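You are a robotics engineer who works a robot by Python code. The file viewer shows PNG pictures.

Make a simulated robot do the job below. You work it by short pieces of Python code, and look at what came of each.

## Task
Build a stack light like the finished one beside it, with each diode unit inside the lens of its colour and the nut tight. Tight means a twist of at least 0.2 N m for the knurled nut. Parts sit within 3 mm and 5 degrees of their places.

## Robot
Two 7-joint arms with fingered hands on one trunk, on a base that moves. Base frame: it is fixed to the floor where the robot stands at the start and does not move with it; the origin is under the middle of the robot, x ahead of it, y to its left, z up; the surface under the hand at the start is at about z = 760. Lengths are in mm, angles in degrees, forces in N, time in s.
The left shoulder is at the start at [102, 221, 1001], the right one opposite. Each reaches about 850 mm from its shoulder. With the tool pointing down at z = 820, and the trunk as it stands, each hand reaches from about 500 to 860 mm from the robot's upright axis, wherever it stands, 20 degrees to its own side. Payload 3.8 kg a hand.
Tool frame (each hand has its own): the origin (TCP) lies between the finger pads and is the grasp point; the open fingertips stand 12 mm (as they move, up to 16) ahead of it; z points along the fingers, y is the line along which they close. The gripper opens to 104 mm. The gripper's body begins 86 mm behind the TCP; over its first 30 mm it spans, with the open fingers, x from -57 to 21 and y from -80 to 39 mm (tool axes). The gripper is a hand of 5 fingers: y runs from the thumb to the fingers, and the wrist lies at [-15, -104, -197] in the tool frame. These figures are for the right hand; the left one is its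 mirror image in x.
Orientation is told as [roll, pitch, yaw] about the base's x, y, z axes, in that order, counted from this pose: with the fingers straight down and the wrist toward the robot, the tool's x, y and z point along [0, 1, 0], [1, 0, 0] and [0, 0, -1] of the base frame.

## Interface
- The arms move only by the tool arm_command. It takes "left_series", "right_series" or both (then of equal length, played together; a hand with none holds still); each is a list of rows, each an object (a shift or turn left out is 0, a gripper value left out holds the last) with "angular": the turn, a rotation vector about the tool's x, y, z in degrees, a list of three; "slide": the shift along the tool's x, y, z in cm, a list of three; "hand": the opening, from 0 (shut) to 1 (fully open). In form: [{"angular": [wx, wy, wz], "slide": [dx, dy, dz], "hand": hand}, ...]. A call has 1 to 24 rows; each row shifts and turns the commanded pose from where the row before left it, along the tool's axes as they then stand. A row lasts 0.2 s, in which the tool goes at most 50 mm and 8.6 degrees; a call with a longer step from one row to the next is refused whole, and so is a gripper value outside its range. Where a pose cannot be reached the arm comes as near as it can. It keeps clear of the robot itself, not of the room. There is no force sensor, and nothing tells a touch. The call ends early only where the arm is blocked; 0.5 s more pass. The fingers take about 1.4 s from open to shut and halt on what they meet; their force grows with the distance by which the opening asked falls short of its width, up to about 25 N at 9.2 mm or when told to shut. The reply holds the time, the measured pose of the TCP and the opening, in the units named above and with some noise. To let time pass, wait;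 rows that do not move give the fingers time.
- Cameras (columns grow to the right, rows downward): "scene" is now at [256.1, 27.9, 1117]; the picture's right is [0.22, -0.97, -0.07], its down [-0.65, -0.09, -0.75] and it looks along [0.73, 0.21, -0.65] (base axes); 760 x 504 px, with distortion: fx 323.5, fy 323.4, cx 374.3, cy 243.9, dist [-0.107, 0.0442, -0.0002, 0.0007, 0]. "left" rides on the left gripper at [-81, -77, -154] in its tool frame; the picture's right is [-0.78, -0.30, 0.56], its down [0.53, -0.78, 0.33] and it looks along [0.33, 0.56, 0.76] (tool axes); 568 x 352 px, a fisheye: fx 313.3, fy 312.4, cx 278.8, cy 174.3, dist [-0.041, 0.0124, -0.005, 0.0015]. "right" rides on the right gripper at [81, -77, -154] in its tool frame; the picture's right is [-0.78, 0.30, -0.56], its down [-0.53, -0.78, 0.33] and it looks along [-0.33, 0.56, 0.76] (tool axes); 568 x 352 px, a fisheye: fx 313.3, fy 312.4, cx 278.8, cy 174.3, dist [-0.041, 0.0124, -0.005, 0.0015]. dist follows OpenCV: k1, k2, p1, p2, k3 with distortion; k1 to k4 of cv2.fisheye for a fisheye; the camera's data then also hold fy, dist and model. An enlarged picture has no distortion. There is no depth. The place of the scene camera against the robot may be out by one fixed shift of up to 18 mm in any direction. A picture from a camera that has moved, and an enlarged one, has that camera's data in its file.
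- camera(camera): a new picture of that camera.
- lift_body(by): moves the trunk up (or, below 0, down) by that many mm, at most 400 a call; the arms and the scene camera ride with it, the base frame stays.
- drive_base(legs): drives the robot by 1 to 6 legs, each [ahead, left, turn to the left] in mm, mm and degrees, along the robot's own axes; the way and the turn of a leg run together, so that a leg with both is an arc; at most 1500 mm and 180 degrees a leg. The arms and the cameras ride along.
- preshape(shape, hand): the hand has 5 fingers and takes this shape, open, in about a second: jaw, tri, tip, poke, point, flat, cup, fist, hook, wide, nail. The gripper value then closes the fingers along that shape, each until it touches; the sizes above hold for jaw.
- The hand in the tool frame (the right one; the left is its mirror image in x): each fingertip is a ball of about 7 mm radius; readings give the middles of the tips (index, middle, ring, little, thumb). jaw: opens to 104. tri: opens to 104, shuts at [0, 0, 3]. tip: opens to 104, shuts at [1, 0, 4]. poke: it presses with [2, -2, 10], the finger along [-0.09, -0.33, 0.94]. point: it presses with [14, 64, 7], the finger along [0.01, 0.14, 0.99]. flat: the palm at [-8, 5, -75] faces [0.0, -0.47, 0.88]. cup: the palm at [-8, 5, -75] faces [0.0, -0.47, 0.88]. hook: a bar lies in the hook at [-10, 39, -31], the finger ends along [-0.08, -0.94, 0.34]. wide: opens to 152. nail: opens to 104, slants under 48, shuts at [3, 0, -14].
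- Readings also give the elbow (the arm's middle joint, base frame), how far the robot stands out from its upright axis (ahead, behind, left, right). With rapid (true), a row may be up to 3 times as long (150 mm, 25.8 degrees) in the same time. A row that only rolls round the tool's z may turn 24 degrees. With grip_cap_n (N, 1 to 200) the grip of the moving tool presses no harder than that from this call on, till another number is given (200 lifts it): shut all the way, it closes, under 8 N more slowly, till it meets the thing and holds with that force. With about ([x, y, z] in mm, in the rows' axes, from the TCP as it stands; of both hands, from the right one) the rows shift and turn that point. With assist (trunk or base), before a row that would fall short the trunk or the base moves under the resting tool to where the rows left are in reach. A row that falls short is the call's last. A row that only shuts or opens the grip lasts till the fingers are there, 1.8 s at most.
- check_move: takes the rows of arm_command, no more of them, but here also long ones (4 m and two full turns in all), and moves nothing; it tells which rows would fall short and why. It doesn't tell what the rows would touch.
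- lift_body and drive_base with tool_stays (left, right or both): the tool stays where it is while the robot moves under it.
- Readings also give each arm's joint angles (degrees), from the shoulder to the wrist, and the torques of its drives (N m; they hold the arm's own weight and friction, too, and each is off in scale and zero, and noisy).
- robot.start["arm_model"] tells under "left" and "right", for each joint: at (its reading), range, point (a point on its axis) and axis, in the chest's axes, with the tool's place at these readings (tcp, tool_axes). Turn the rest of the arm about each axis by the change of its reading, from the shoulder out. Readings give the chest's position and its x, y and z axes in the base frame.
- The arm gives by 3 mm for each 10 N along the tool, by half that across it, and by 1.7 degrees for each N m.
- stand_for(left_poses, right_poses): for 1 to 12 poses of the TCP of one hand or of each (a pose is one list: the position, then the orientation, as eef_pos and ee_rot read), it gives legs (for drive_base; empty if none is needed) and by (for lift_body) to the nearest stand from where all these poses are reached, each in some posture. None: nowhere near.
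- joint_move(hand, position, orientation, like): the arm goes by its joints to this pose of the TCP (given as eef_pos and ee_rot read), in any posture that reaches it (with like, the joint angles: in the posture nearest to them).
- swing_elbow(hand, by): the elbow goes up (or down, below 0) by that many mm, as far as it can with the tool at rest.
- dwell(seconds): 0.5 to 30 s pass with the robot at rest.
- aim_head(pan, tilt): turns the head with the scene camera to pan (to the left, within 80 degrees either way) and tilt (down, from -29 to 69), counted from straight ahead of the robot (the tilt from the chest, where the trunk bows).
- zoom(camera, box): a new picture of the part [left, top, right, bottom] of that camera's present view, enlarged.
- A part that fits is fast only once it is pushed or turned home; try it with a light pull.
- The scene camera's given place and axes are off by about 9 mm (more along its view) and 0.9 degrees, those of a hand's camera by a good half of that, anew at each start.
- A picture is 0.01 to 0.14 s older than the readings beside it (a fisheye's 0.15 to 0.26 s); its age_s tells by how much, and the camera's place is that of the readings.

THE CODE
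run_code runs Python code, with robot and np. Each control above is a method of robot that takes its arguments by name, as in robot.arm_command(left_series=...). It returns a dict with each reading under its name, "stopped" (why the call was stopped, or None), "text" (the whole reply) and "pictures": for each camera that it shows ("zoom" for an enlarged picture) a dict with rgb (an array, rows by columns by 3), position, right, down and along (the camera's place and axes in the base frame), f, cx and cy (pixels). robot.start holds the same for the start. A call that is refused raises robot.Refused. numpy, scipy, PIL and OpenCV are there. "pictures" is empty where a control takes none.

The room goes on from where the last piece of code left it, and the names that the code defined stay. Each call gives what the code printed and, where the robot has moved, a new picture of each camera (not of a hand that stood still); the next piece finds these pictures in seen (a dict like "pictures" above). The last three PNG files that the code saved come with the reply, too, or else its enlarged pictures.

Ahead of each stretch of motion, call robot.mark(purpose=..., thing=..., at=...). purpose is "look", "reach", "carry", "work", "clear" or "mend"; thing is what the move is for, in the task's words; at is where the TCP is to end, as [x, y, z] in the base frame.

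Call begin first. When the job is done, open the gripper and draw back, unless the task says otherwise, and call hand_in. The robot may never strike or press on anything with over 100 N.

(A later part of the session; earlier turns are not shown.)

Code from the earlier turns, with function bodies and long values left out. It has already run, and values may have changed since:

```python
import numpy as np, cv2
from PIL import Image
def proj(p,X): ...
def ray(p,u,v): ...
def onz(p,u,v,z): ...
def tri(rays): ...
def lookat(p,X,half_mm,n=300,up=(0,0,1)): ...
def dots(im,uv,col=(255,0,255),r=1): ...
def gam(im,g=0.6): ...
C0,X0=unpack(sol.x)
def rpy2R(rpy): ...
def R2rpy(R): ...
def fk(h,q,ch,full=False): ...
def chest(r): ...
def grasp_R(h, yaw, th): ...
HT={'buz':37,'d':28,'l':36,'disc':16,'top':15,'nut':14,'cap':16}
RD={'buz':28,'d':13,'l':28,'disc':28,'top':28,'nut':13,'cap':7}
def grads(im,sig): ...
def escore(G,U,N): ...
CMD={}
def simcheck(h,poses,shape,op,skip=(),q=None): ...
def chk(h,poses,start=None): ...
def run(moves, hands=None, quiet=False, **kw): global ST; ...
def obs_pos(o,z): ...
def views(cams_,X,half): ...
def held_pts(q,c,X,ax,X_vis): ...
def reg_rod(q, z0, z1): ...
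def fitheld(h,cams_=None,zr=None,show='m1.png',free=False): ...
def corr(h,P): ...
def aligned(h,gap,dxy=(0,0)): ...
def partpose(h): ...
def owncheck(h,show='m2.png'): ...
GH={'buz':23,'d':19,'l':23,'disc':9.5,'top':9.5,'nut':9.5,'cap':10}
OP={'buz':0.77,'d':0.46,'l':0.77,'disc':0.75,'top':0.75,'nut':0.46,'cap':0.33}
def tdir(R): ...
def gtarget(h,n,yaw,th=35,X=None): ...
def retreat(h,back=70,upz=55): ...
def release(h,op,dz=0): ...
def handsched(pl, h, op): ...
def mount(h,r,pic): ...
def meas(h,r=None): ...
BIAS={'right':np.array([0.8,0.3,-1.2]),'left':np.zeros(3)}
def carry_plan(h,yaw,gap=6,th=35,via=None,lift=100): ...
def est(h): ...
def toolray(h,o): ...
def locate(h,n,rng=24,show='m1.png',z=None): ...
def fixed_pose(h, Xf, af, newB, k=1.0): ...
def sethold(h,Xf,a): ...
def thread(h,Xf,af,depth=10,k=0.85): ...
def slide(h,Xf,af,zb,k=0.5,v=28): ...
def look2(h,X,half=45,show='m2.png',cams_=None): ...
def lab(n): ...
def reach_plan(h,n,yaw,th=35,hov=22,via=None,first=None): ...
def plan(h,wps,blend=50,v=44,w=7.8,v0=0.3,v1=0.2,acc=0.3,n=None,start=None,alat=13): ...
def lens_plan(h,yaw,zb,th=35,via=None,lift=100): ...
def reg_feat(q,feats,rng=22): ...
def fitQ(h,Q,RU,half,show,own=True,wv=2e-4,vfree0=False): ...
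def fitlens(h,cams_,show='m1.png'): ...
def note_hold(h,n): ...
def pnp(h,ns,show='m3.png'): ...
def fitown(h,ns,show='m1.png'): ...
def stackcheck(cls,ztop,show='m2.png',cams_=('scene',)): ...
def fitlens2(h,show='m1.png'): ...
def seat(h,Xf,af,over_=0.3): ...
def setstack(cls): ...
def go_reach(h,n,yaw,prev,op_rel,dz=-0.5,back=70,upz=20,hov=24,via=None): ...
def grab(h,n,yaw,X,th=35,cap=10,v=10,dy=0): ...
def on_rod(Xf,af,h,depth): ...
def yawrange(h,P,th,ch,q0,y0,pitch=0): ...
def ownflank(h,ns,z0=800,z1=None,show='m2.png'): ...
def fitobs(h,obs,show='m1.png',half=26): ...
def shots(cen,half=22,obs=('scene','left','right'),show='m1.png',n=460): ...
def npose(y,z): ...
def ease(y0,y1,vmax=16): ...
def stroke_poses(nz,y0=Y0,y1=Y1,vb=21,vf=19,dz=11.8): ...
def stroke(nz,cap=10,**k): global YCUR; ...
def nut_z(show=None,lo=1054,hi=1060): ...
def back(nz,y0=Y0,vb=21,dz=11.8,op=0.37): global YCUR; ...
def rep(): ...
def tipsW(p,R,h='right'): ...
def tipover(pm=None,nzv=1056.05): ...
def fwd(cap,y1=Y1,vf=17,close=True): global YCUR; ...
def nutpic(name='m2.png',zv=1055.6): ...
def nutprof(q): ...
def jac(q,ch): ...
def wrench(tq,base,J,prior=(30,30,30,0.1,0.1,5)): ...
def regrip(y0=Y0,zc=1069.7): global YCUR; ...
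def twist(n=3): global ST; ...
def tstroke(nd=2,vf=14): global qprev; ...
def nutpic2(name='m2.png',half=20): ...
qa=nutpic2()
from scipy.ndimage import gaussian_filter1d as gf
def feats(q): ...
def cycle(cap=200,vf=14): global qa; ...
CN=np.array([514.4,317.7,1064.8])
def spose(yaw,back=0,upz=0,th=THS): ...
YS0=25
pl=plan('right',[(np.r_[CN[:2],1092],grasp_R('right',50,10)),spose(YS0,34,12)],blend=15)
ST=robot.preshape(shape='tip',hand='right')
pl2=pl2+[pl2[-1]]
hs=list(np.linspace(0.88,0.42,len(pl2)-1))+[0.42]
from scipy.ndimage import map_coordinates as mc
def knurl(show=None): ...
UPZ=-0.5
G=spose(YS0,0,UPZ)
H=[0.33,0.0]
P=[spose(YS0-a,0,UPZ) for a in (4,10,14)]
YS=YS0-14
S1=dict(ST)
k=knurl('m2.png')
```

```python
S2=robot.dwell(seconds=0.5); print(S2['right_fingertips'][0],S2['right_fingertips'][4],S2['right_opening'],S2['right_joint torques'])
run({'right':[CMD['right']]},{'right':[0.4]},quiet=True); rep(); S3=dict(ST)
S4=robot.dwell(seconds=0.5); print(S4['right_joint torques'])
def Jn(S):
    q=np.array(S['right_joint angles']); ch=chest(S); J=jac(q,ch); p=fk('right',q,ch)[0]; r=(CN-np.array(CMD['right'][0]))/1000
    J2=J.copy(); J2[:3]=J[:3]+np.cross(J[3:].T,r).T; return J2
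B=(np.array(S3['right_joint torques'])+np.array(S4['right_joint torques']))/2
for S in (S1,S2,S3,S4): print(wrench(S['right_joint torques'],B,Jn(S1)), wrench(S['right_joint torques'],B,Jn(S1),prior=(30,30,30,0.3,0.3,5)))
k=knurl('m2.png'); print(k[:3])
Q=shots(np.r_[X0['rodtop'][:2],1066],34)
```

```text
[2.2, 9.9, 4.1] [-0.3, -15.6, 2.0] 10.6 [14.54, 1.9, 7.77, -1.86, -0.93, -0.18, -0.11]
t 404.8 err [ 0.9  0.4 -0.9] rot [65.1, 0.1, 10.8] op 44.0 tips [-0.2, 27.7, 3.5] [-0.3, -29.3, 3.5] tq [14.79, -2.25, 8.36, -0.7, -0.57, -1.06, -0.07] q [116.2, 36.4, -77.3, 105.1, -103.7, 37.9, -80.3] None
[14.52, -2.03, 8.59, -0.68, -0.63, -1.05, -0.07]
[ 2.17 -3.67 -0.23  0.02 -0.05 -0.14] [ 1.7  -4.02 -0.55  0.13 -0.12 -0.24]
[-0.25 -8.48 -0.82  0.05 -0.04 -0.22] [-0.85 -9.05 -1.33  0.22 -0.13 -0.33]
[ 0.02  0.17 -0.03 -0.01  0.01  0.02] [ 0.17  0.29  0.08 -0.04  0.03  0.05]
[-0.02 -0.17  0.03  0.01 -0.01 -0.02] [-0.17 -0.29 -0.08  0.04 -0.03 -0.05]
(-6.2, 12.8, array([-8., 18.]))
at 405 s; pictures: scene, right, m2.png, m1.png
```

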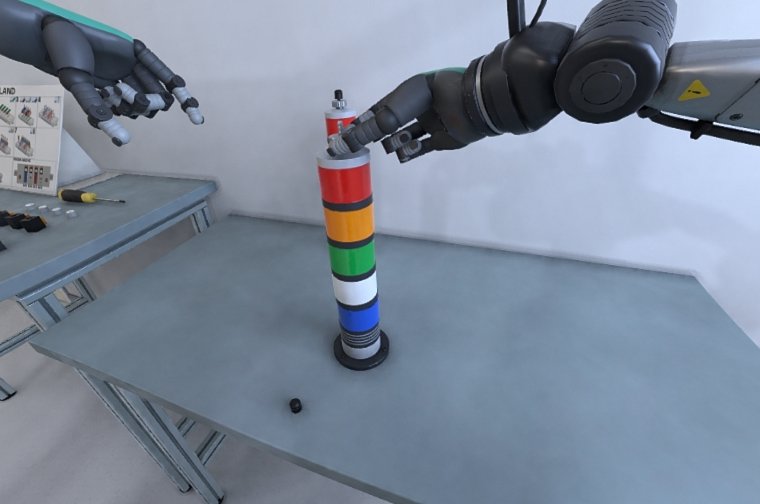

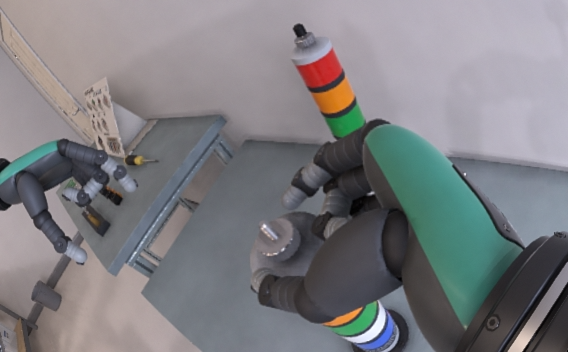

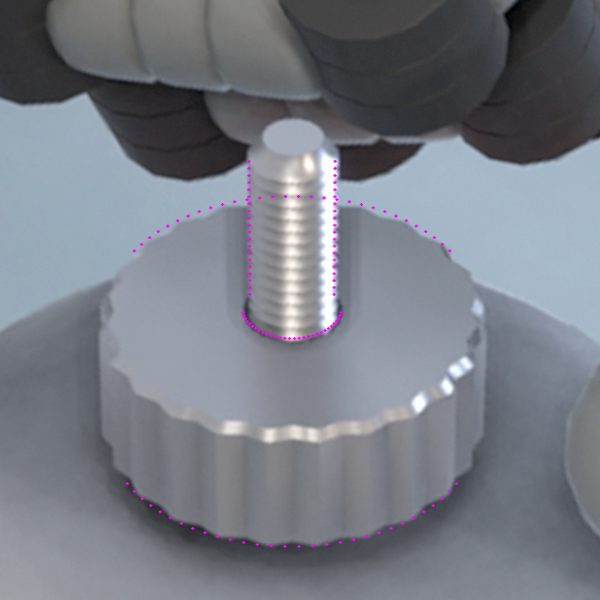

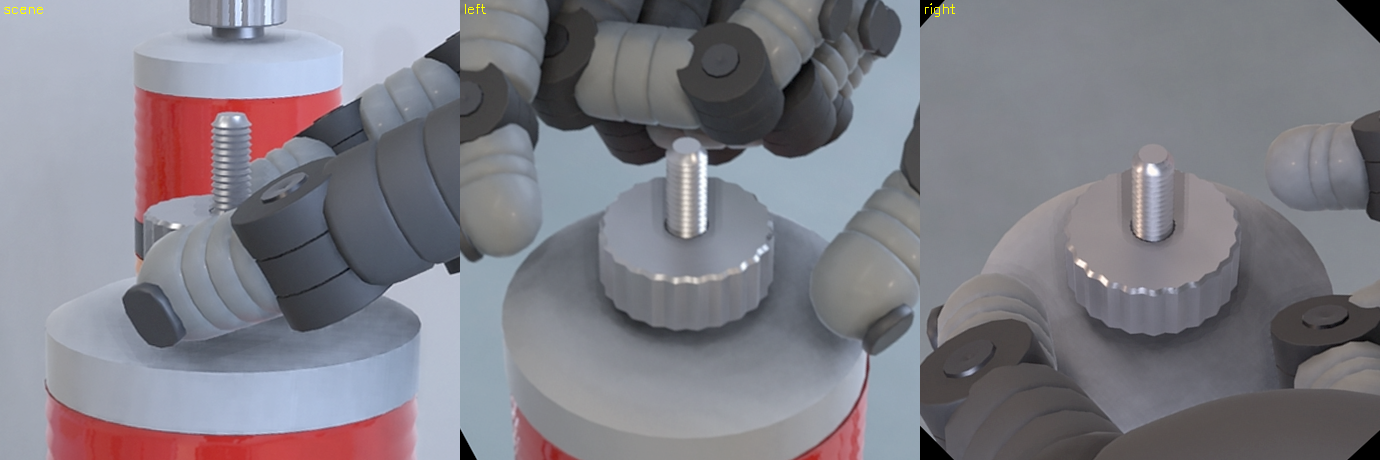

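```python
def sidestroke(ang,cap=200):
    global YS,SL,SB
    n=int(np.ceil(ang/7.6)); aa=np.linspace(0,ang,n+1)[1:]
    P=[CMD['right']]+[spose(YS-a,0,UPZ) for a in aa]
    simcheck('right',P,'tip',22,skip=('nut','rod','stack'))
    robot.mark(purpose='work',thing='knurled nut',at=[round(float(v),1) for v in P[-1][0]])
    run({'right':P},{'right':[0.0]*len(P)},quiet=True,grip_cap_n=cap); YS-=ang; SL=[dict(ST)]; rep()
    SL.append(robot.dwell(seconds=0.5)); print(SL[-1]['right_opening'],SL[-1]['right_fingertips'][0],SL[-1]['right_fingertips'][4])
    run({'right':[CMD['right']]},{'right':[0.42]},quiet=True); rep(); SB=[dict(ST),robot.dwell(seconds=0.5)]
    B=np.mean([s['right_joint torques'] for s in SB],0); Jx=Jn(SL[0])
    for S in SL: print(wrench(S['right_joint torques'],B,Jx), wrench(S['right_joint torques'],B,Jx,prior=(30,30,30,0.3,0.3,5)))
sidestroke(28)
k=knurl('m2.png'); print(k[:3])
Q=shots(np.r_[X0['rodtop'][:2],1066],34)
```

```text
right 5 rows; joint margin (28, 5, 4) ikerr 0.0 qend [ 122.   30.  -80.  115. -136.   67.  -36.] clear [('samp', (207, 0)), ('table', (228, 0)), ('flange', (264, 0)), ('wall', (283, 0))]
STOPPED stopped in row 5 (right hand): the arm was blocked; the commanded pose is now the measured one time_s: 408.9
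left_eef_pos: [470.4, 501.5, 1091.9]
left_ee_rot: [-34.7, -0.1, -4.9]
left_opening: 73.3
left_shape: tip
left_fingertips: [[0.4, 45.1, 3.8], [9.1, -3.5, -48.3], [24.1, -7.1, -56.0], [35.8, -8.0, -61.9], [0.5, -45.7, 2.8]]
left_joint angles: [118.5, 71.9, -60.8, 87.5, 115.0, -84.4, 25.2]
left_joint torques: [10.34, -1.52, 6.43, 0.28, 0.47, 0.96, 0.02]
left_elbow: [121.0, 651.3, 1035.5]
right_eef_pos: [516.0, 307.4, 1068.8]
right_ee_rot: [64.9, 0.3, -8.4]
right_opening: 12.5
right_sh
right t 408.9 pos [ 515.66  305.38 1069.17] err [ 1.1 -9.5  4. ] rot err [-0.1, 0.22, 8.61] open 12.5 q [ 120.   34.  -78.  114. -130.   56.  -47.] chest z 1017.8
Traceback (most recent call last):
  File "code148", line 12, in <module>
    sidestroke(28)
    ~~~~~~~~~~^^^^
  File "code148", line 7, in sidestroke
    run({'right':P},{'right':[0.0]*len(P)},quiet=True,grip_cap_n=cap); YS-=ang; SL=[dict(ST)]; rep()
    ~~~^^^^^^^^^^^^^^^^^^^^^^^^^^^^^^^^^^^^^^^^^^^^^^^^^^^^^^^^^^^^^^
RuntimeError: stopped
at 409 s; pictures: scene, right
```

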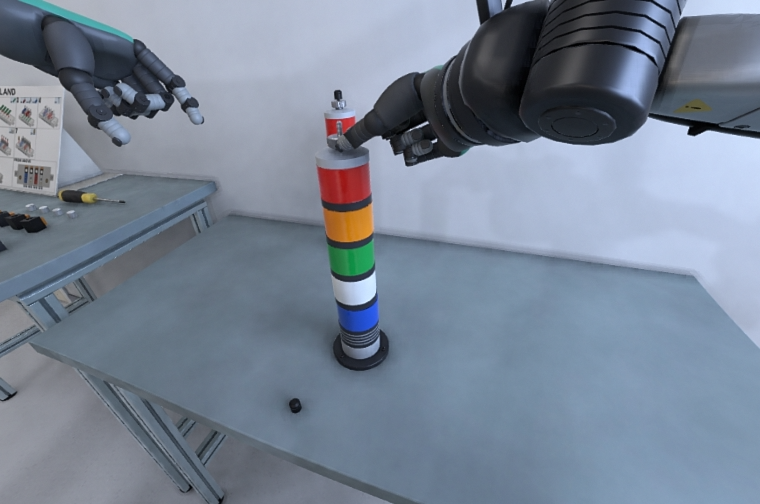

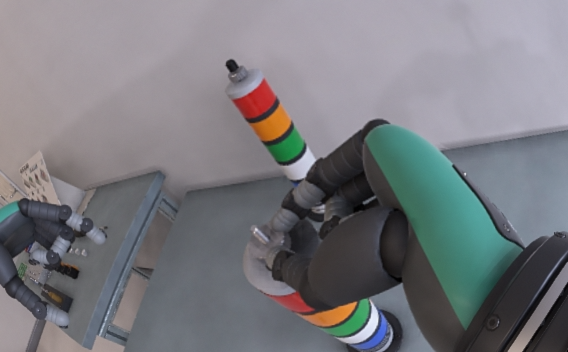

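```python
print(ST['text'][:2200])
k=knurl('m2.png'); print(k[:3])
Q=shots(np.r_[X0['rodtop'][:2],1066],40)
print(CMD['right'][0],R2rpy(CMD['right'][1]))
```

```text
time_s: 408.9
left_eef_pos: [470.4, 501.5, 1091.9]
left_ee_rot: [-34.7, -0.1, -4.9]
left_opening: 73.3
left_shape: tip
left_fingertips: [[0.4, 45.1, 3.8], [9.1, -3.5, -48.3], [24.1, -7.1, -56.0], [35.8, -8.0, -61.9], [0.5, -45.7, 2.8]]
left_joint angles: [118.5, 71.9, -60.8, 87.5, 115.0, -84.4, 25.2]
left_joint torques: [10.34, -1.52, 6.43, 0.28, 0.47, 0.96, 0.02]
left_elbow: [121.0, 651.3, 1035.5]
right_eef_pos: [516.0, 307.4, 1068.8]
right_ee_rot: [64.9, 0.3, -8.4]
right_opening: 12.5
right_shape: tip
right_fingertips: [[1.8, 8.5, 2.6], [-7.7, -3.1, -57.5], [-25.8, -3.2, -66.1], [-37.1, -5.8, -70.2], [-3.7, -13.3, 0.6]]
right_joint angles: [119.5, 34.3, -78.1, 114.4, -129.5, 56.5, -46.7]
right_joint torques: [12.98, -3.87, 7.94, -0.1, -0.93, -1.48, 0.01]
right_elbow: [349.2, -173.9, 1061.2]
right joints allow a turn about the tool's z of: [360.0, -190.0]
trunk travel left (down, up): [-103.0, 353.0]
robot x, y, heading: [-35.9, 145.0, 6.1]
stands out: [603.0, 354.0, 553.0, 425.0]
chest position: [23.9, 150.0, 1017.8]
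chest axes: [[0.9425, 0.101, -0.3185], [-0.1061, 0.9944, 0.0012], [0.3168, 0.0327, 0.9479]]
head pan, tilt: [9.9, 12.9]
stopped in row 5 (right hand): the arm was blocked; the commanded pose is now the measured one
(-5.1, 14.7, array([ 0., 28.]))
[ 515.66  305.38 1069.17] [64.86  0.19 -8.39]
at 409 s; pictures: m2.png, m1.png
```

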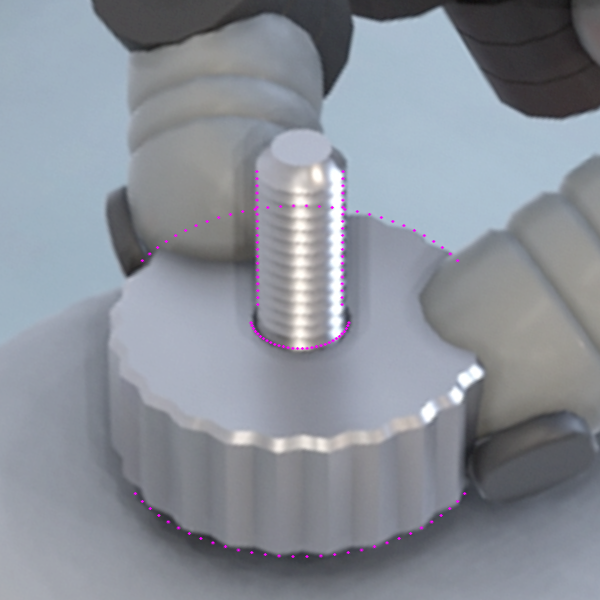

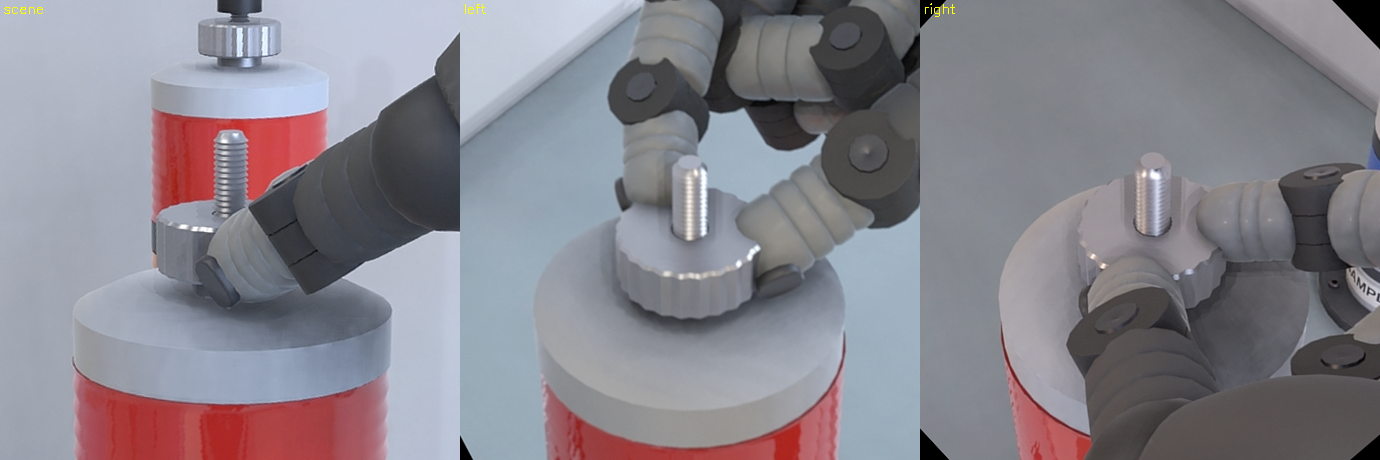

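```python
SL=[dict(ST)]
robot.mark(purpose='clear',thing='knurled nut',at=[round(float(v),1) for v in CMD['right'][0]])
run({'right':[CMD['right']]},{'right':[0.45]},quiet=True); rep(); SB=[dict(ST),robot.dwell(seconds=0.5)]
B=np.mean([s['right_joint torques'] for s in SB],0); Jx=Jn(SL[0])
for S in SL: print(wrench(S['right_joint torques'],B,Jx), wrench(S['right_joint torques'],B,Jx,prior=(30,30,30,0.3,0.3,5)))
print(SB[1]['right_eef_pos'],SB[1]['right_ee_rot'],SB[1]['right_fingertips'])
k=knurl('m2.png'); print(k[:3])
Q=shots(np.r_[X0['rodtop'][:2],1066],40)
qb=nutpic2('m3.png'); print(feats(qa),feats(qb))
```

```text
t 410.1 err [-1.4  3.2 -2.8] rot [64.8, 0.2, -8.1] op 48.1 tips [0.2, 30.8, 4.1] [-0.3, -30.9, 2.8] tq [13.68, -0.99, 7.82, -1.3, -1.02, -0.62, -0.09] q [119.4, 34.4, -78.1, 114.5, -129.5, 56.3, -46.8] None
[ 0.35  6.91 -0.42  0.04 -0.04 -0.1 ] [-0.05  6.32 -0.93  0.2  -0.16 -0.11]
[514.3, 308.4, 1066.4] [64.8, 0.2, -8.1] [[0.2, 30.8, 4.1], [-8.7, -3.9, -46.5], [-25.7, -8.3, -55.6], [-36.0, -7.6, -61.7], [-0.3, -30.9, 2.8]]
(-5.3, 12.9, array([6., 6.]))
[  0.4  656.27 698.36] [  2.05 645.84 711.94]
at 411 s; pictures: scene, right, m2.png, m1.png, m3.png
```

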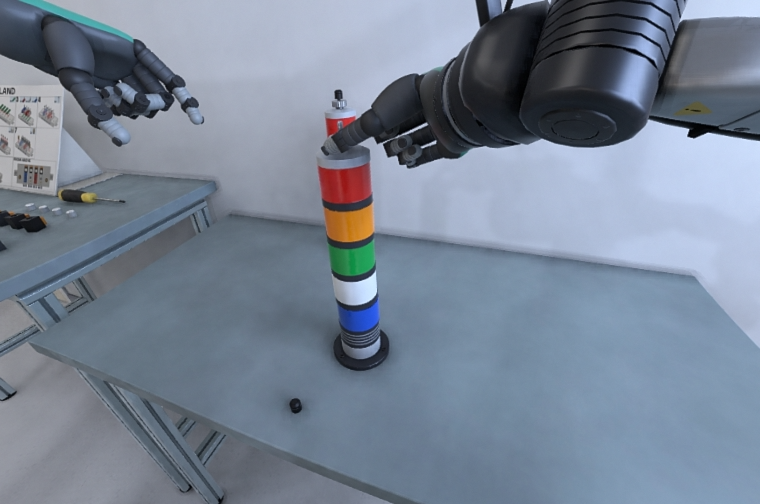

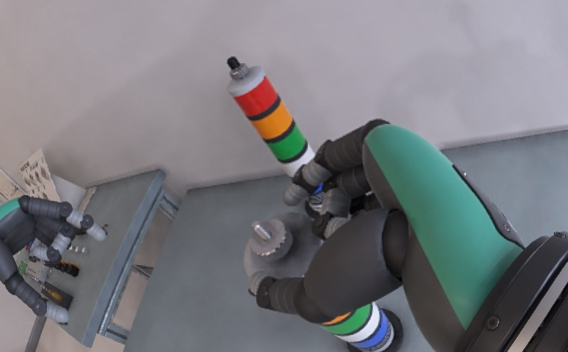

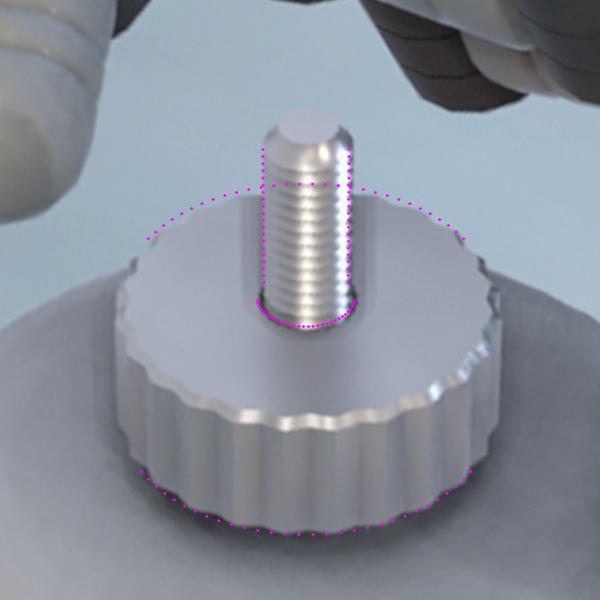

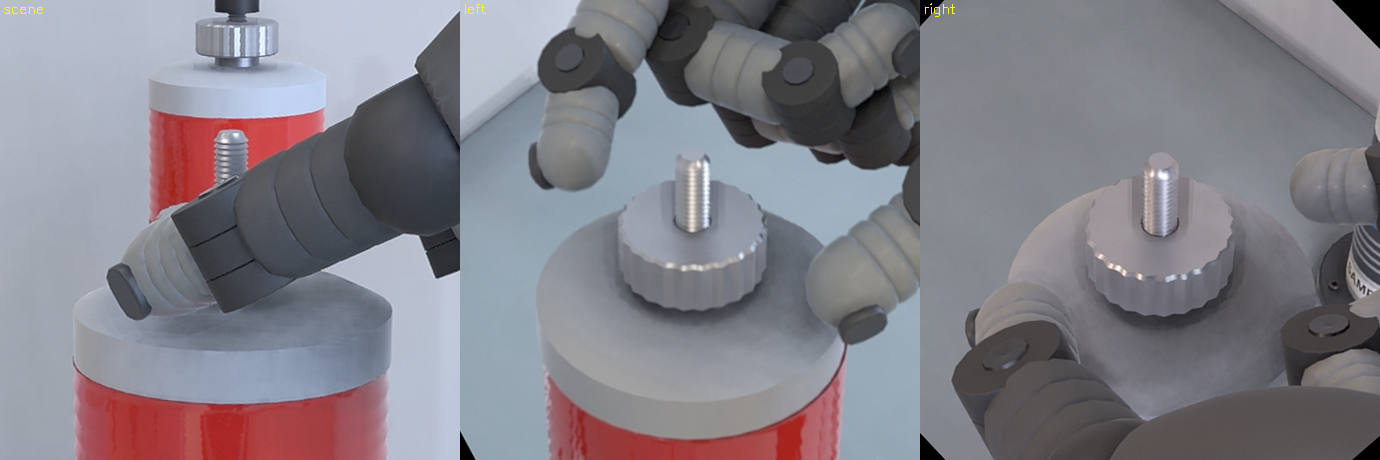

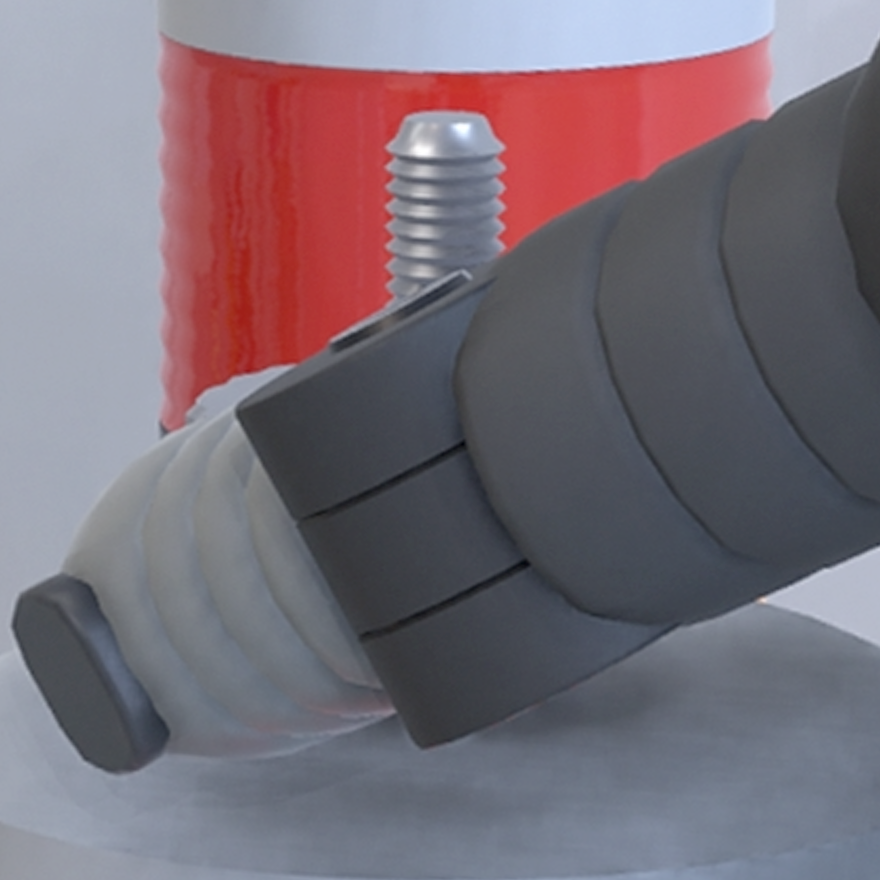

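```python
CMD['right']=(np.array([514.3,308.4,1066.4]),rpy2R([64.85,0.2,-8.25]))
tipover(nzv=1054.9)
def knurl2(n=4):
    out=[]
    cen=np.r_[CN[:2],1068]
    for i in range(n):
        V=views(['left'],cen,28); q=lookat(V['left'],cen,20,600); g=q['rgb'].astype(float).mean(2)
        out.append(knurl()[0])
    return out
print(knurl2())
```

```text
[-5.3, -5.3, -5.3, -5.3]
at 411 s; pictures: m1.png
```

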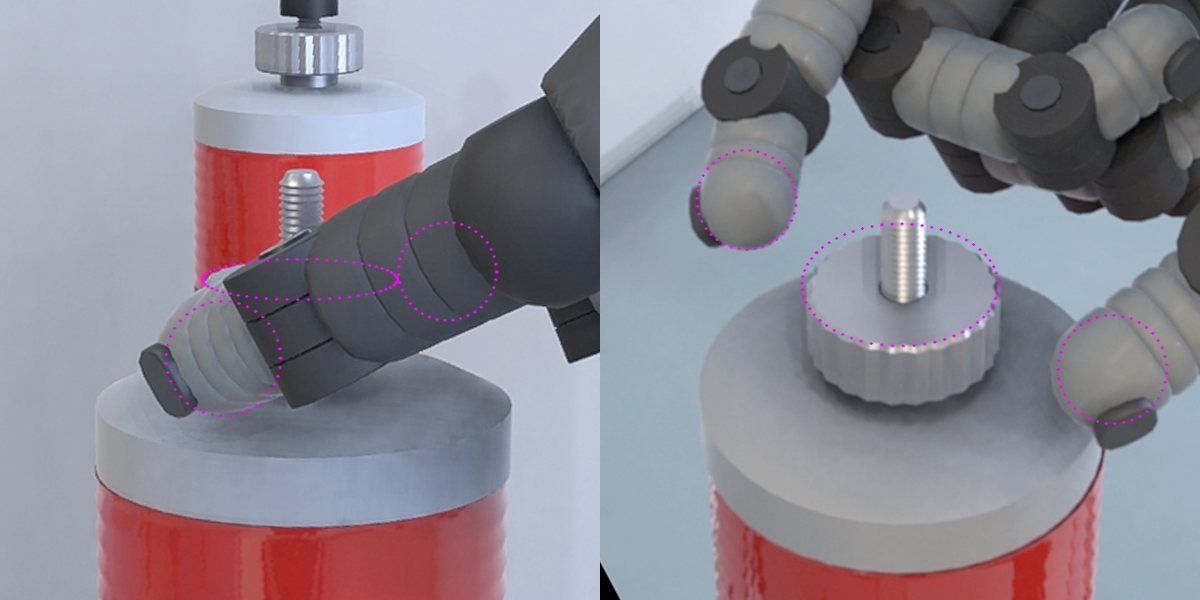

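```python
CMD['right']=(np.array([514.3,309.0,1066.5]),CMD['right'][1]); YS=-8.0; UPZ=-0.3
G=spose(YS,0.6,UPZ); p0=CMD['right'][0]
robot.mark(purpose='work',thing='knurled nut',at=[round(float(v),1) for v in G[0]])
k0=knurl(); 
run({'right':[((p0+G[0])/2,G[1]),G,G]},{'right':[0.4,0.34,0.34]},quiet=True); rep(); SA=dict(ST)
run({'right':[G]},{'right':[0.0]},quiet=True,grip_cap_n=22); rep()
P=[spose(YS-a,0.6,UPZ) for a in (3,8,12)]
run({'right':P},{'right':[0.0]*3},quiet=True); YS-=12; rep(); SL=[dict(ST)]
run({'right':[CMD['right']]},{'right':[0.45]},quiet=True); rep(); SB=[dict(ST)]
B=np.mean([s['right_joint torques'] for s in SB],0); Jx=Jn(SL[0])
for S in SL: print(wrench(S['right_joint torques'],B,Jx), wrench(S['right_joint torques'],B,Jx,prior=(30,30,30,0.3,0.3,5)))
k=knurl(); print(k0[:3],k[:3]); Image.fromarray(np.hstack([k0[3],k[3]])).save('m2.png')
Q=shots(np.r_[X0['rodtop'][:2],1066],40)
```

```text
t 411.4 err [-0.8  0.6  0. ] rot [64.7, 0.2, -8.1] op 33.2 tips [0.8, 22.1, 3.1] [-0.6, -23.4, 3.0] tq [13.43, -1.53, 7.9, -1.07, -1.14, -0.56, -0.04] q [119.3, 33.1, -78.3, 113.7, -130.0, 56.5, -46.4] None
t 412.9 err [-0.9  0.7  0.1] rot [64.8, 0.2, -8.2] op 17.4 tips [0.7, 14.3, 3.8] [0.0, -19.3, 2.3] tq [14.18, -1.12, 8.05, -1.31, -1.06, -0.7, -0.09] q [119.3, 33.1, -78.3, 113.8, -130.1, 56.6, -46.3] None
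t 414.0 err [-1.5  1.   1.7] rot [64.8, 0.1, -19.6] op 15.3 tips [1.0, 12.6, 2.4] [-1.3, -16.6, 2.3] tq [13.64, -0.04, 7.33, -2.37, -1.42, 0.14, -0.05] q [121.4, 28.1, -79.3, 115.3, -137.2, 70.8, -34.3] None
t 415.5 err [-0.  -0.3 -1. ] rot [64.8, 0.1, -19.7] op 46.5 tips [0.5, 30.2, 4.2] [0.3, -30.8, 2.8] tq [13.68, -1.35, 7.87, -1.25, -1.23, -0.36, -0.08] q [121.4, 28.1, -79.3, 115.4, -137.2, 70.9, -34.3] None
[ 2.21 -1.   -0.28 -0.   -0.   -0.05] [ 2.2  -0.98 -0.28 -0.01 -0.01 -0.05]
(-5.3, 11.8, array([6., 6.])) (-6.0, 11.5, array([5., 6.]))
at 416 s; pictures: scene, right, m2.png, m1.png
```

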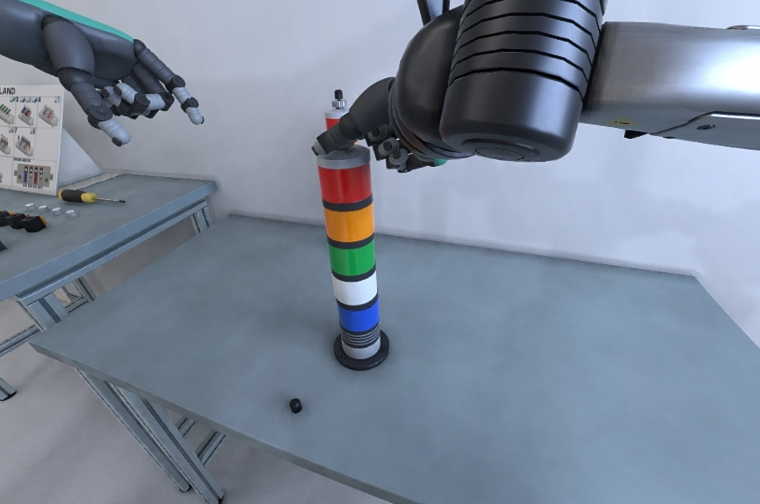

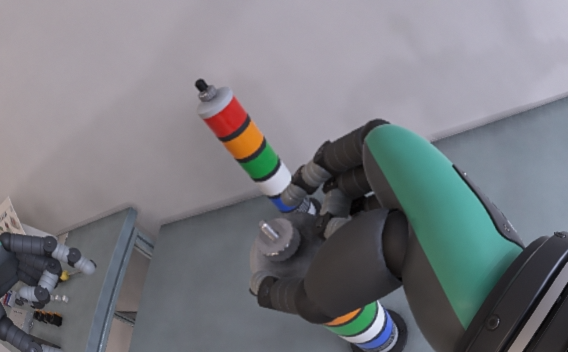

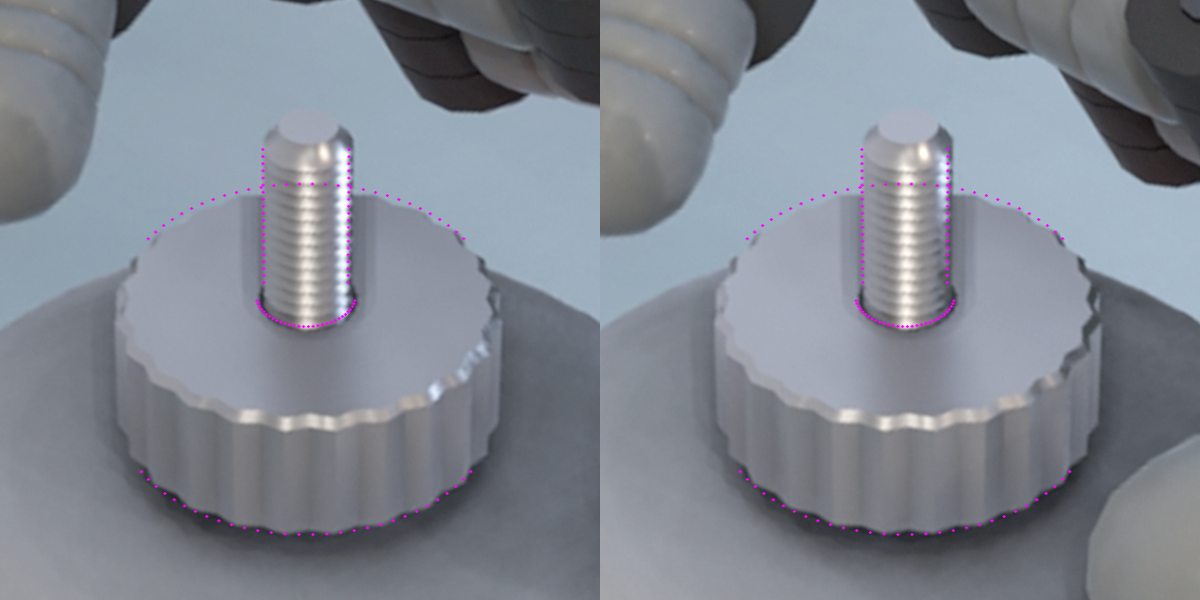

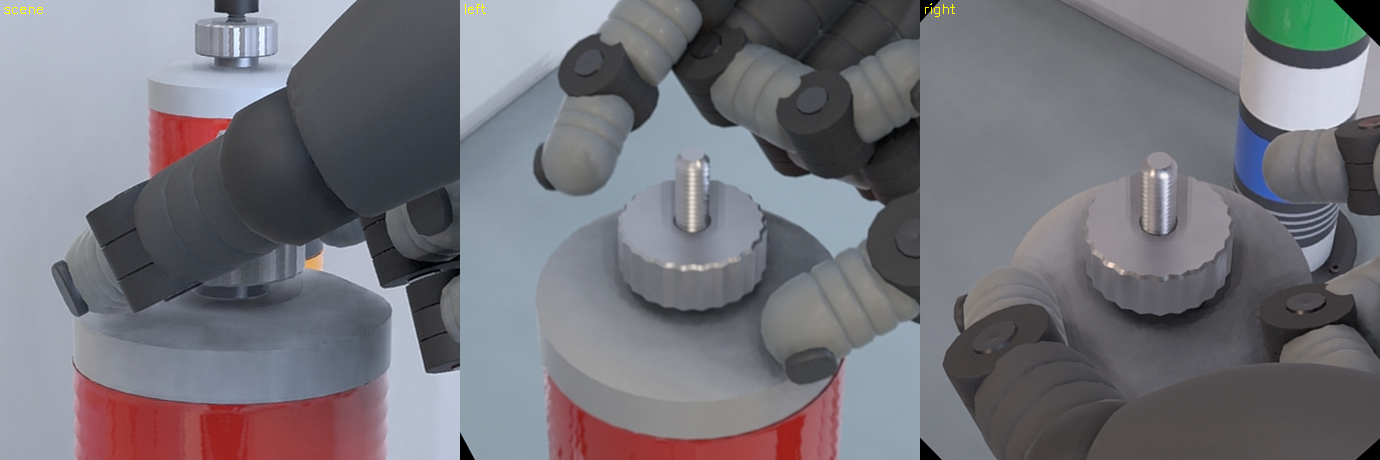

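```python
def campose(h,p,R):
    s=1 if h=='right' else -1
    pos=p+R@np.array([81*s,-77,-154.]); rt=R@np.array([-0.78,0.30*s,-0.56*s]); dn=R@np.array([-0.53*s,-0.78,0.33]); al=R@np.array([-0.33*s,0.56,0.76]); return pos,rt,dn,al
def pix(h,p,R,X):
    pos,rt,dn,al=campose(h,p,R); d=X-pos; v=np.array([d@rt,d@dn,d@al]); th=np.arctan2(np.hypot(v[0],v[1]),v[2]); u=v[:2]/np.hypot(v[0],v[1])*th*313+[279,174]
    return u.round(0),round(np.linalg.norm(d)),np.degrees(np.arctan2(d[1],d[0])).round(0),np.degrees(np.arcsin(d[2]/np.linalg.norm(d))).round(0)
for yaw,th,p in [(10,65,(560,170,1075)),(5,65,(570,170,1075)),(15,65,(590,175,1070)),(0,65,(560,170,1075)),(10,65,(575,165,1065))]:
    print(yaw,th,p,pix('right',np.array(p,float),grasp_R('right',yaw,th),X0['rodtop']))
ch=chest(ST); ql=np.array(ST['left_joint angles'])
Pc=np.r_[X0['cap'][:2],773.5]; Pr=np.r_[X0['rodtop'][:2],1095]
for th in (0,10,20,35):
    print(th,'cap',yawrange('left',Pc,th,ch,ql,0)); print(th,'rod',yawrange('left',Pr,th,ch,ql,0))
print(GH,OP,HT,RD)
c=np.r_[X0['cap'][:2],768]; Q=shots(c,16,obs=('scene','left','right'))
```

```text
10 65 (560, 170, 1075) (array([126., 235.]), 295, np.float64(87.0), np.float64(-26.0))
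5 65 (570, 170, 1075) (array([114., 257.]), 290, np.float64(87.0), np.float64(-27.0))
15 65 (590, 175, 1070) (array([111., 248.]), 294, np.float64(96.0), np.float64(-25.0))
0 65 (560, 170, 1075) (array([115., 261.]), 286, np.float64(83.0), np.float64(-27.0))
10 65 (575, 165, 1065) (array([107., 242.]), 295, np.float64(91.0), np.float64(-24.0))
0 cap [(-200, 6, [116, 37, -105, 97, 115, -110, -146]), (100, 7, [132, 32, -120, 116, 95, -103, 170])]
0 rod [(-105, 6, [129, 22, -68, 47, 125, -113, -64]), (70, 6, [156, 15, -108, 73, 98, -115, 107])]
10 cap [(-200, 6, [120, 32, -111, 98, 113, -110, -139]), (10, 4, [78, 78, -68, 144, 47, -70, 78])]
10 rod [(-90, 6, [128, 21, -67, 44, 123, -113, -48]), (80, 6, [156, 18, -106, 78, 97, -115, 123])]
20 cap [(-200, 6, [123, 27, -115, 99, 112, -110, -132]), (10, 4, [73, 85, -66, 143, 49, -54, 79])]
20 rod [(-80, 6, [127, 19, -65, 39, 123, -114, -37]), (95, 6, [159, 16, -111, 80, 99, -115, 143])]
35 cap [(-200, 6, [126, 18, -122, 98, 111, -111, -122]), (15, 4, [67, 94, -67, 143, 44, -34, 92])]
35 rod [(-65, 6, [121, 21, -58, 40, 123, -112, -17]), (110, 6, [162, 12, -115, 83, 100, -115, 165])]
{'buz': 23, 'd': 19, 'l': 26, 'disc': 10.6, 'top': 9.6, 'nut': 10.0, 'cap': 10} {'buz': 0.77, 'd': 0.46, 'l': 0.77, 'disc': 0.75, 'top': 0.75, 'nut': 0.46, 'cap': 0.33} {'buz': 37, 'd': 28, 'l': 36, 'disc': 16, 'top': 15, 'nut': 14, 'cap': 16} {'buz': 28, 'd': 13, 'l': 28, 'disc': 28, 'top': 28, 'nut': 13, 'cap': 7}
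at 416 s; pictures: m1.png
```

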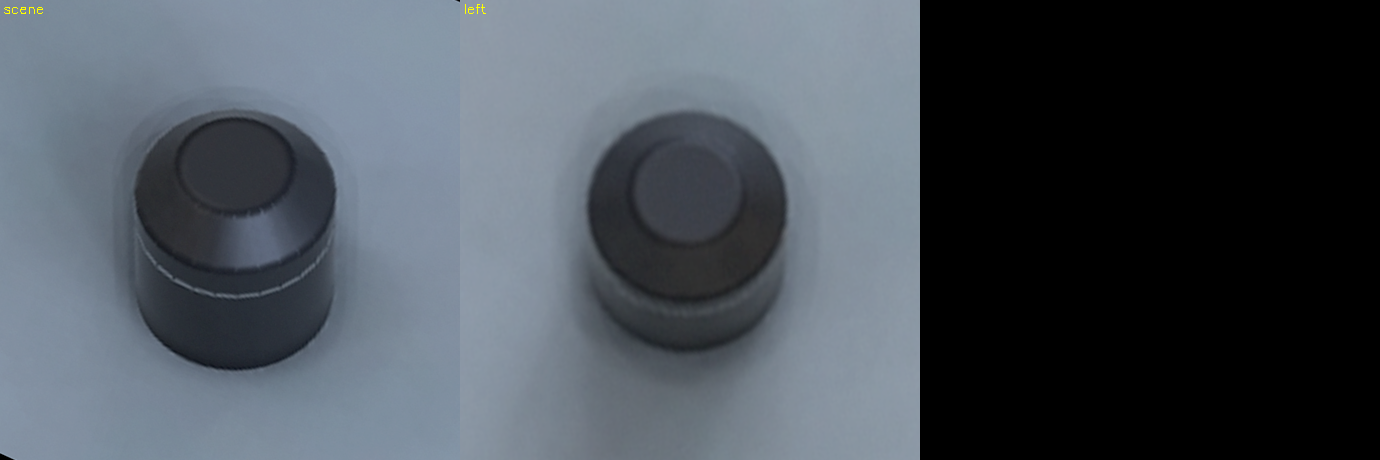

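```python
plr=plan('right',[spose(-19,45,0),(np.array([560,170,1075.]),grasp_R('right',10,65))],blend=30)
chk('right',plr); simcheck('right',plr,'tip',46,skip=('nut',))
YC=-35; RC=grasp_R('left',YC,0)
Gc=np.r_[X0['cap'][:2],772.8]+RC[:,1]*1.0-BIAS['left']
pll=plan('left',[(np.array([420,420,900.]),grasp_R('left',-28,8)),(Gc+[0,0,60],RC),(Gc+[0,0,22],RC)],blend=40)
chk('left',pll); simcheck('left',pll,'tip',50,skip=('cap',))
print(len(plr),len(pll)); 
for p,R in pll: print(np.round(p,0),np.round(R2rpy(R),0))
```

```text
check: every row is in reach
right fingertips at the last pose, as now bent (base frame): [[589.0, 178.0, 1074.0], [564.0, 123.0, 1087.0], [564.0, 108.0, 1076.0], [565.0, 98.0, 1069.0], [529.0, 167.0, 1074.0]]
right 9 rows; joint margin (23, 4, 2) ikerr 0.0 qend [ 109.   55.  -67.  104.  -79.   42. -111.] clear [('stack', (5, 0)), ('rod', (19, 0)), ('table', (203, 8)), ('wall', (224, 8))]
check: every row is in reach
left fingertips at the last pose, as now bent (base frame): [[435.0, 341.0, 792.0], [401.0, 376.0, 844.0], [408.0, 391.0, 852.0], [413.0, 401.0, 858.0], [361.0, 393.0, 793.0]]
left 11 rows; joint margin (8, 4, 9) ikerr 0.0 qend [ 86.  80. -70. 136.  76. -56.  17.] clear [('table', (22, 10)), ('stack', (34, 7)), ('flange', (47, 10)), ('rod', (59, 7))]
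9 11
[ 467.  495. 1079.] [-33.  -0.  -6.]
[ 461.  486. 1056.] [-30.  -1.  -9.]
[ 452.  471. 1022.] [-25.  -1. -13.]
[442. 455. 983.] [-20.  -1. -18.]
[432. 439. 944.] [-14.  -1. -23.]
[421. 421. 907.] [ -9.  -0. -27.]
[411. 398. 872.] [ -5.  -0. -31.]
[404. 378. 844.] [ -2.  -0. -33.]
[400. 368. 820.] [ -0.  -0. -35.]
[399. 365. 803.] [ -0.  -0. -35.]
[399. 365. 794.] [  0.   0. -35.]
at 416 s; pictures: scene
```

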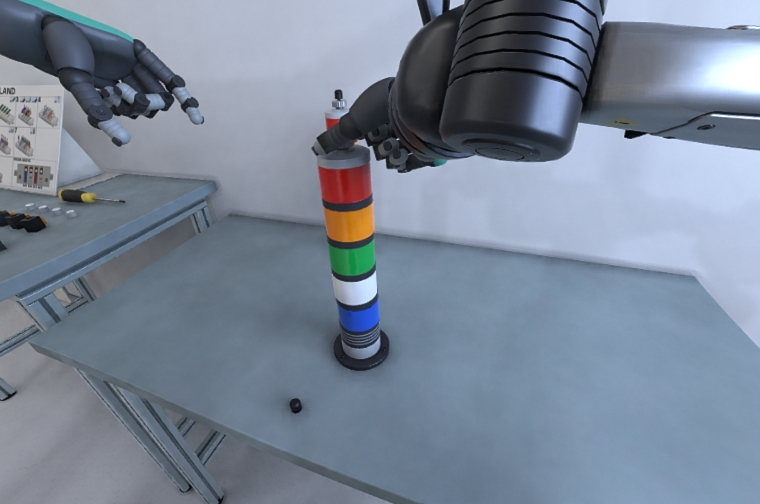

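```python
robot.mark(purpose='clear',thing='knurled nut',at=[560,170,1075])
run({'right':plr},{'right':0.45})
robot.mark(purpose='reach',thing='rod cap',at=[round(float(v),1) for v in Gc])
pll2=pll+[pll[-1]]
run({'left':pll2},{'left':list(np.linspace(0.66,0.31,6))+[0.31]*(len(pll2)-6)})
qc=nutpic2('m2.png'); print(feats(qa),feats(qc))
Q=shots(np.r_[X0['cap'][:2],778],36,obs=('scene','left'))
```

```text
right t 417.6 pos [ 560.85  168.41 1076.36] err [ 0.8 -1.6  1.4] rot err [0.1, -0.06, -0.14] open 46.6 q [ 111.   56.  -69.  104.  -77.   41. -111.] chest z 1017.6
left t 420.4 pos [399.31 366.95 795.95] err [0.3 1.6 2.1] rot err [-0.3, 0.07, 0.1] open 33.7 q [ 90.  80. -74. 135.  77. -55.  17.] chest z 1021.6
[  0.4  656.27 698.36] [ -2.36 658.08 698.37]
at 420 s; pictures: scene, right, left, m2.png, m1.png
```

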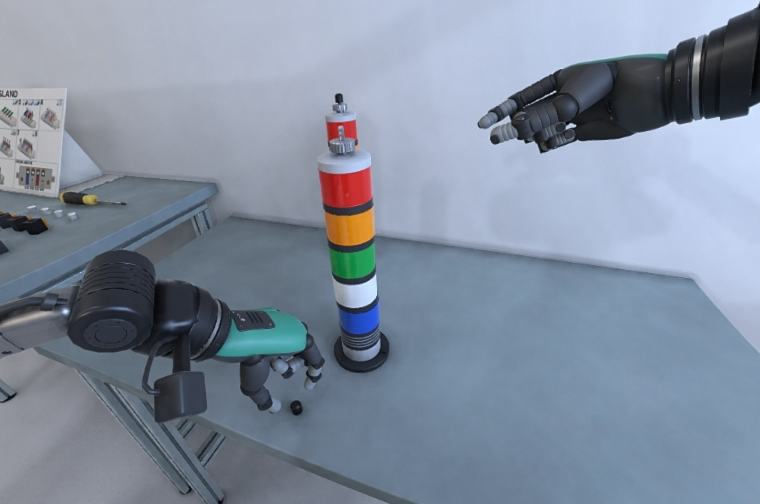

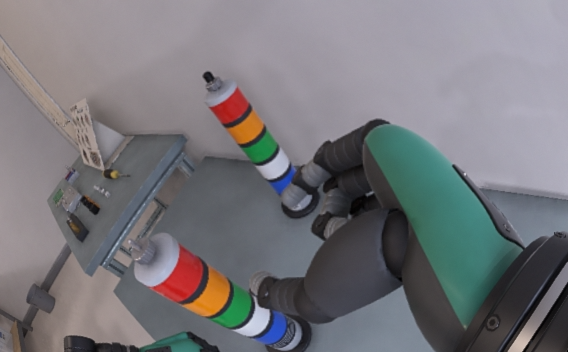

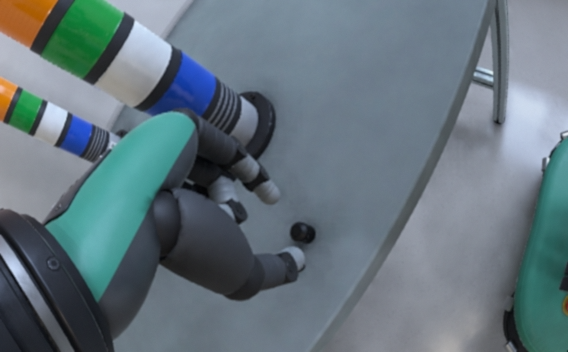

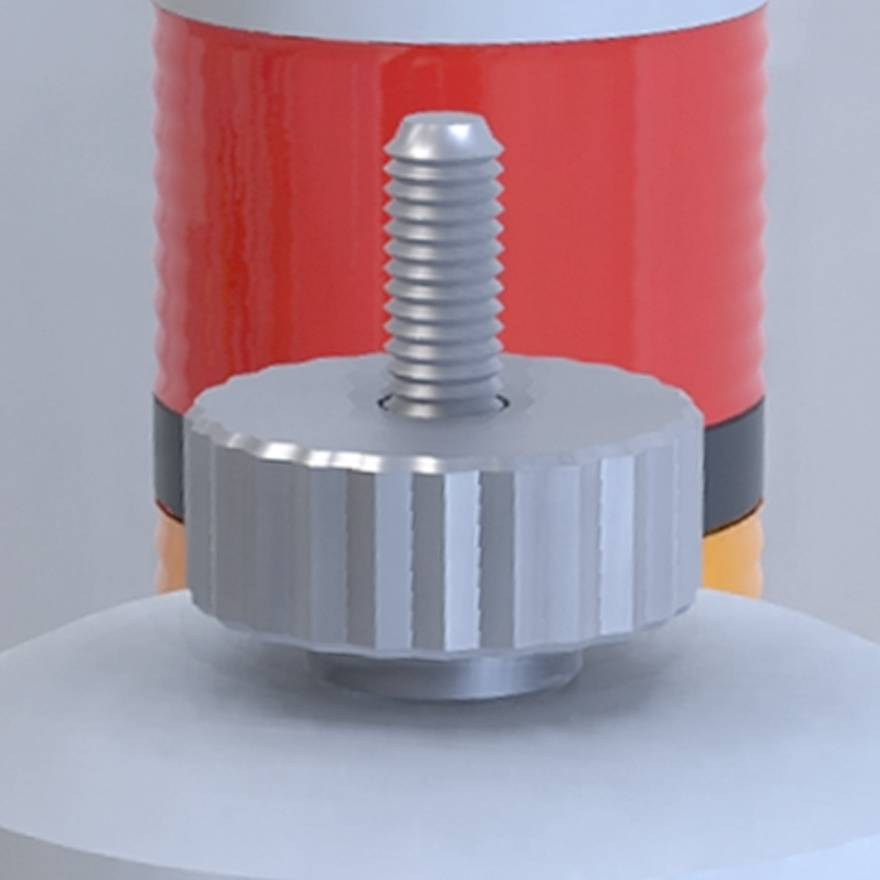

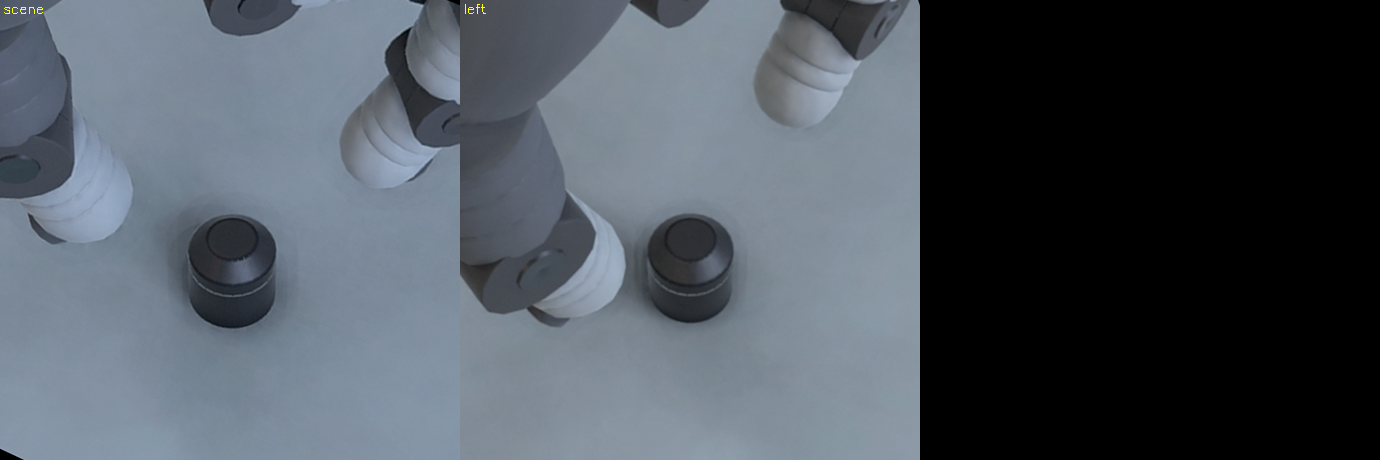

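```python
def T2(a,b): 
    o=tri([ray(Q['scene'],*a),ray(Q['left'],*b)]); return o
print(ray(Q['scene'],1,1))
ct=T2((232,238),(230,239)); th_=T2((86,196),(117,268)); ix=T2((381,148),(337,86))
print(ct,th_,ix)
print('onz',onz(Q['scene'],232,238,775.5),onz(Q['left'],230,239,775.5))
p,R=est('left'); print(p,tipsW(p,R,'left'),ST['left_eef_pos'])
ims=[]
for k in ['scene','left']:
    q=Q[k]; im=gam(q['rgb'],0.75).copy()
    for c in tipsW(p,R,'left'):
        d=c-q['position']; d/=np.linalg.norm(d); a=np.cross(d,[0,0,1]); a/=np.linalg.norm(a); b=np.cross(d,a)
        t=np.linspace(0,2*np.pi,40); im=dots(im,proj(q,c+7*(np.outer(np.cos(t),a)+np.outer(np.sin(t),b))),r=0.9)
    t=np.linspace(0,2*np.pi,40)
    for r,z in ((7,760),(7,772.5),(4,775.5)): im=dots(im,proj(q,np.c_[X0['cap'][0]+r*np.cos(t),X0['cap'][1]+r*np.sin(t),np.full(40,z)]),r=0.7)
    ims.append(im)
Image.fromarray(np.hstack(ims)).resize((1380,690)).save('m1.png')
```

```text
(array([ 205.68,  189.66, 1143.03]), array([ 0.42,  0.49, -0.76]))
(array([398.66, 367.35, 774.84]), [0.19630327005501289, 0.1963032700549994]) (array([379.84, 380.16, 792.79]), [0.33622560948768376, 0.33622560948773356]) (array([417.97, 353.91, 792.07]), [0.1251856856780776, 0.1251856856780259])
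onz [398.53 367.13 775.5 ] [398.01 367.22 775.5 ]
[398.97 366.75 794.8 ] [array([417.83, 353.42, 790.9 ]), array([379.09, 380.55, 791.2 ])] [398.7, 366.6, 796.6]
at 420 s; pictures: m1.png
```

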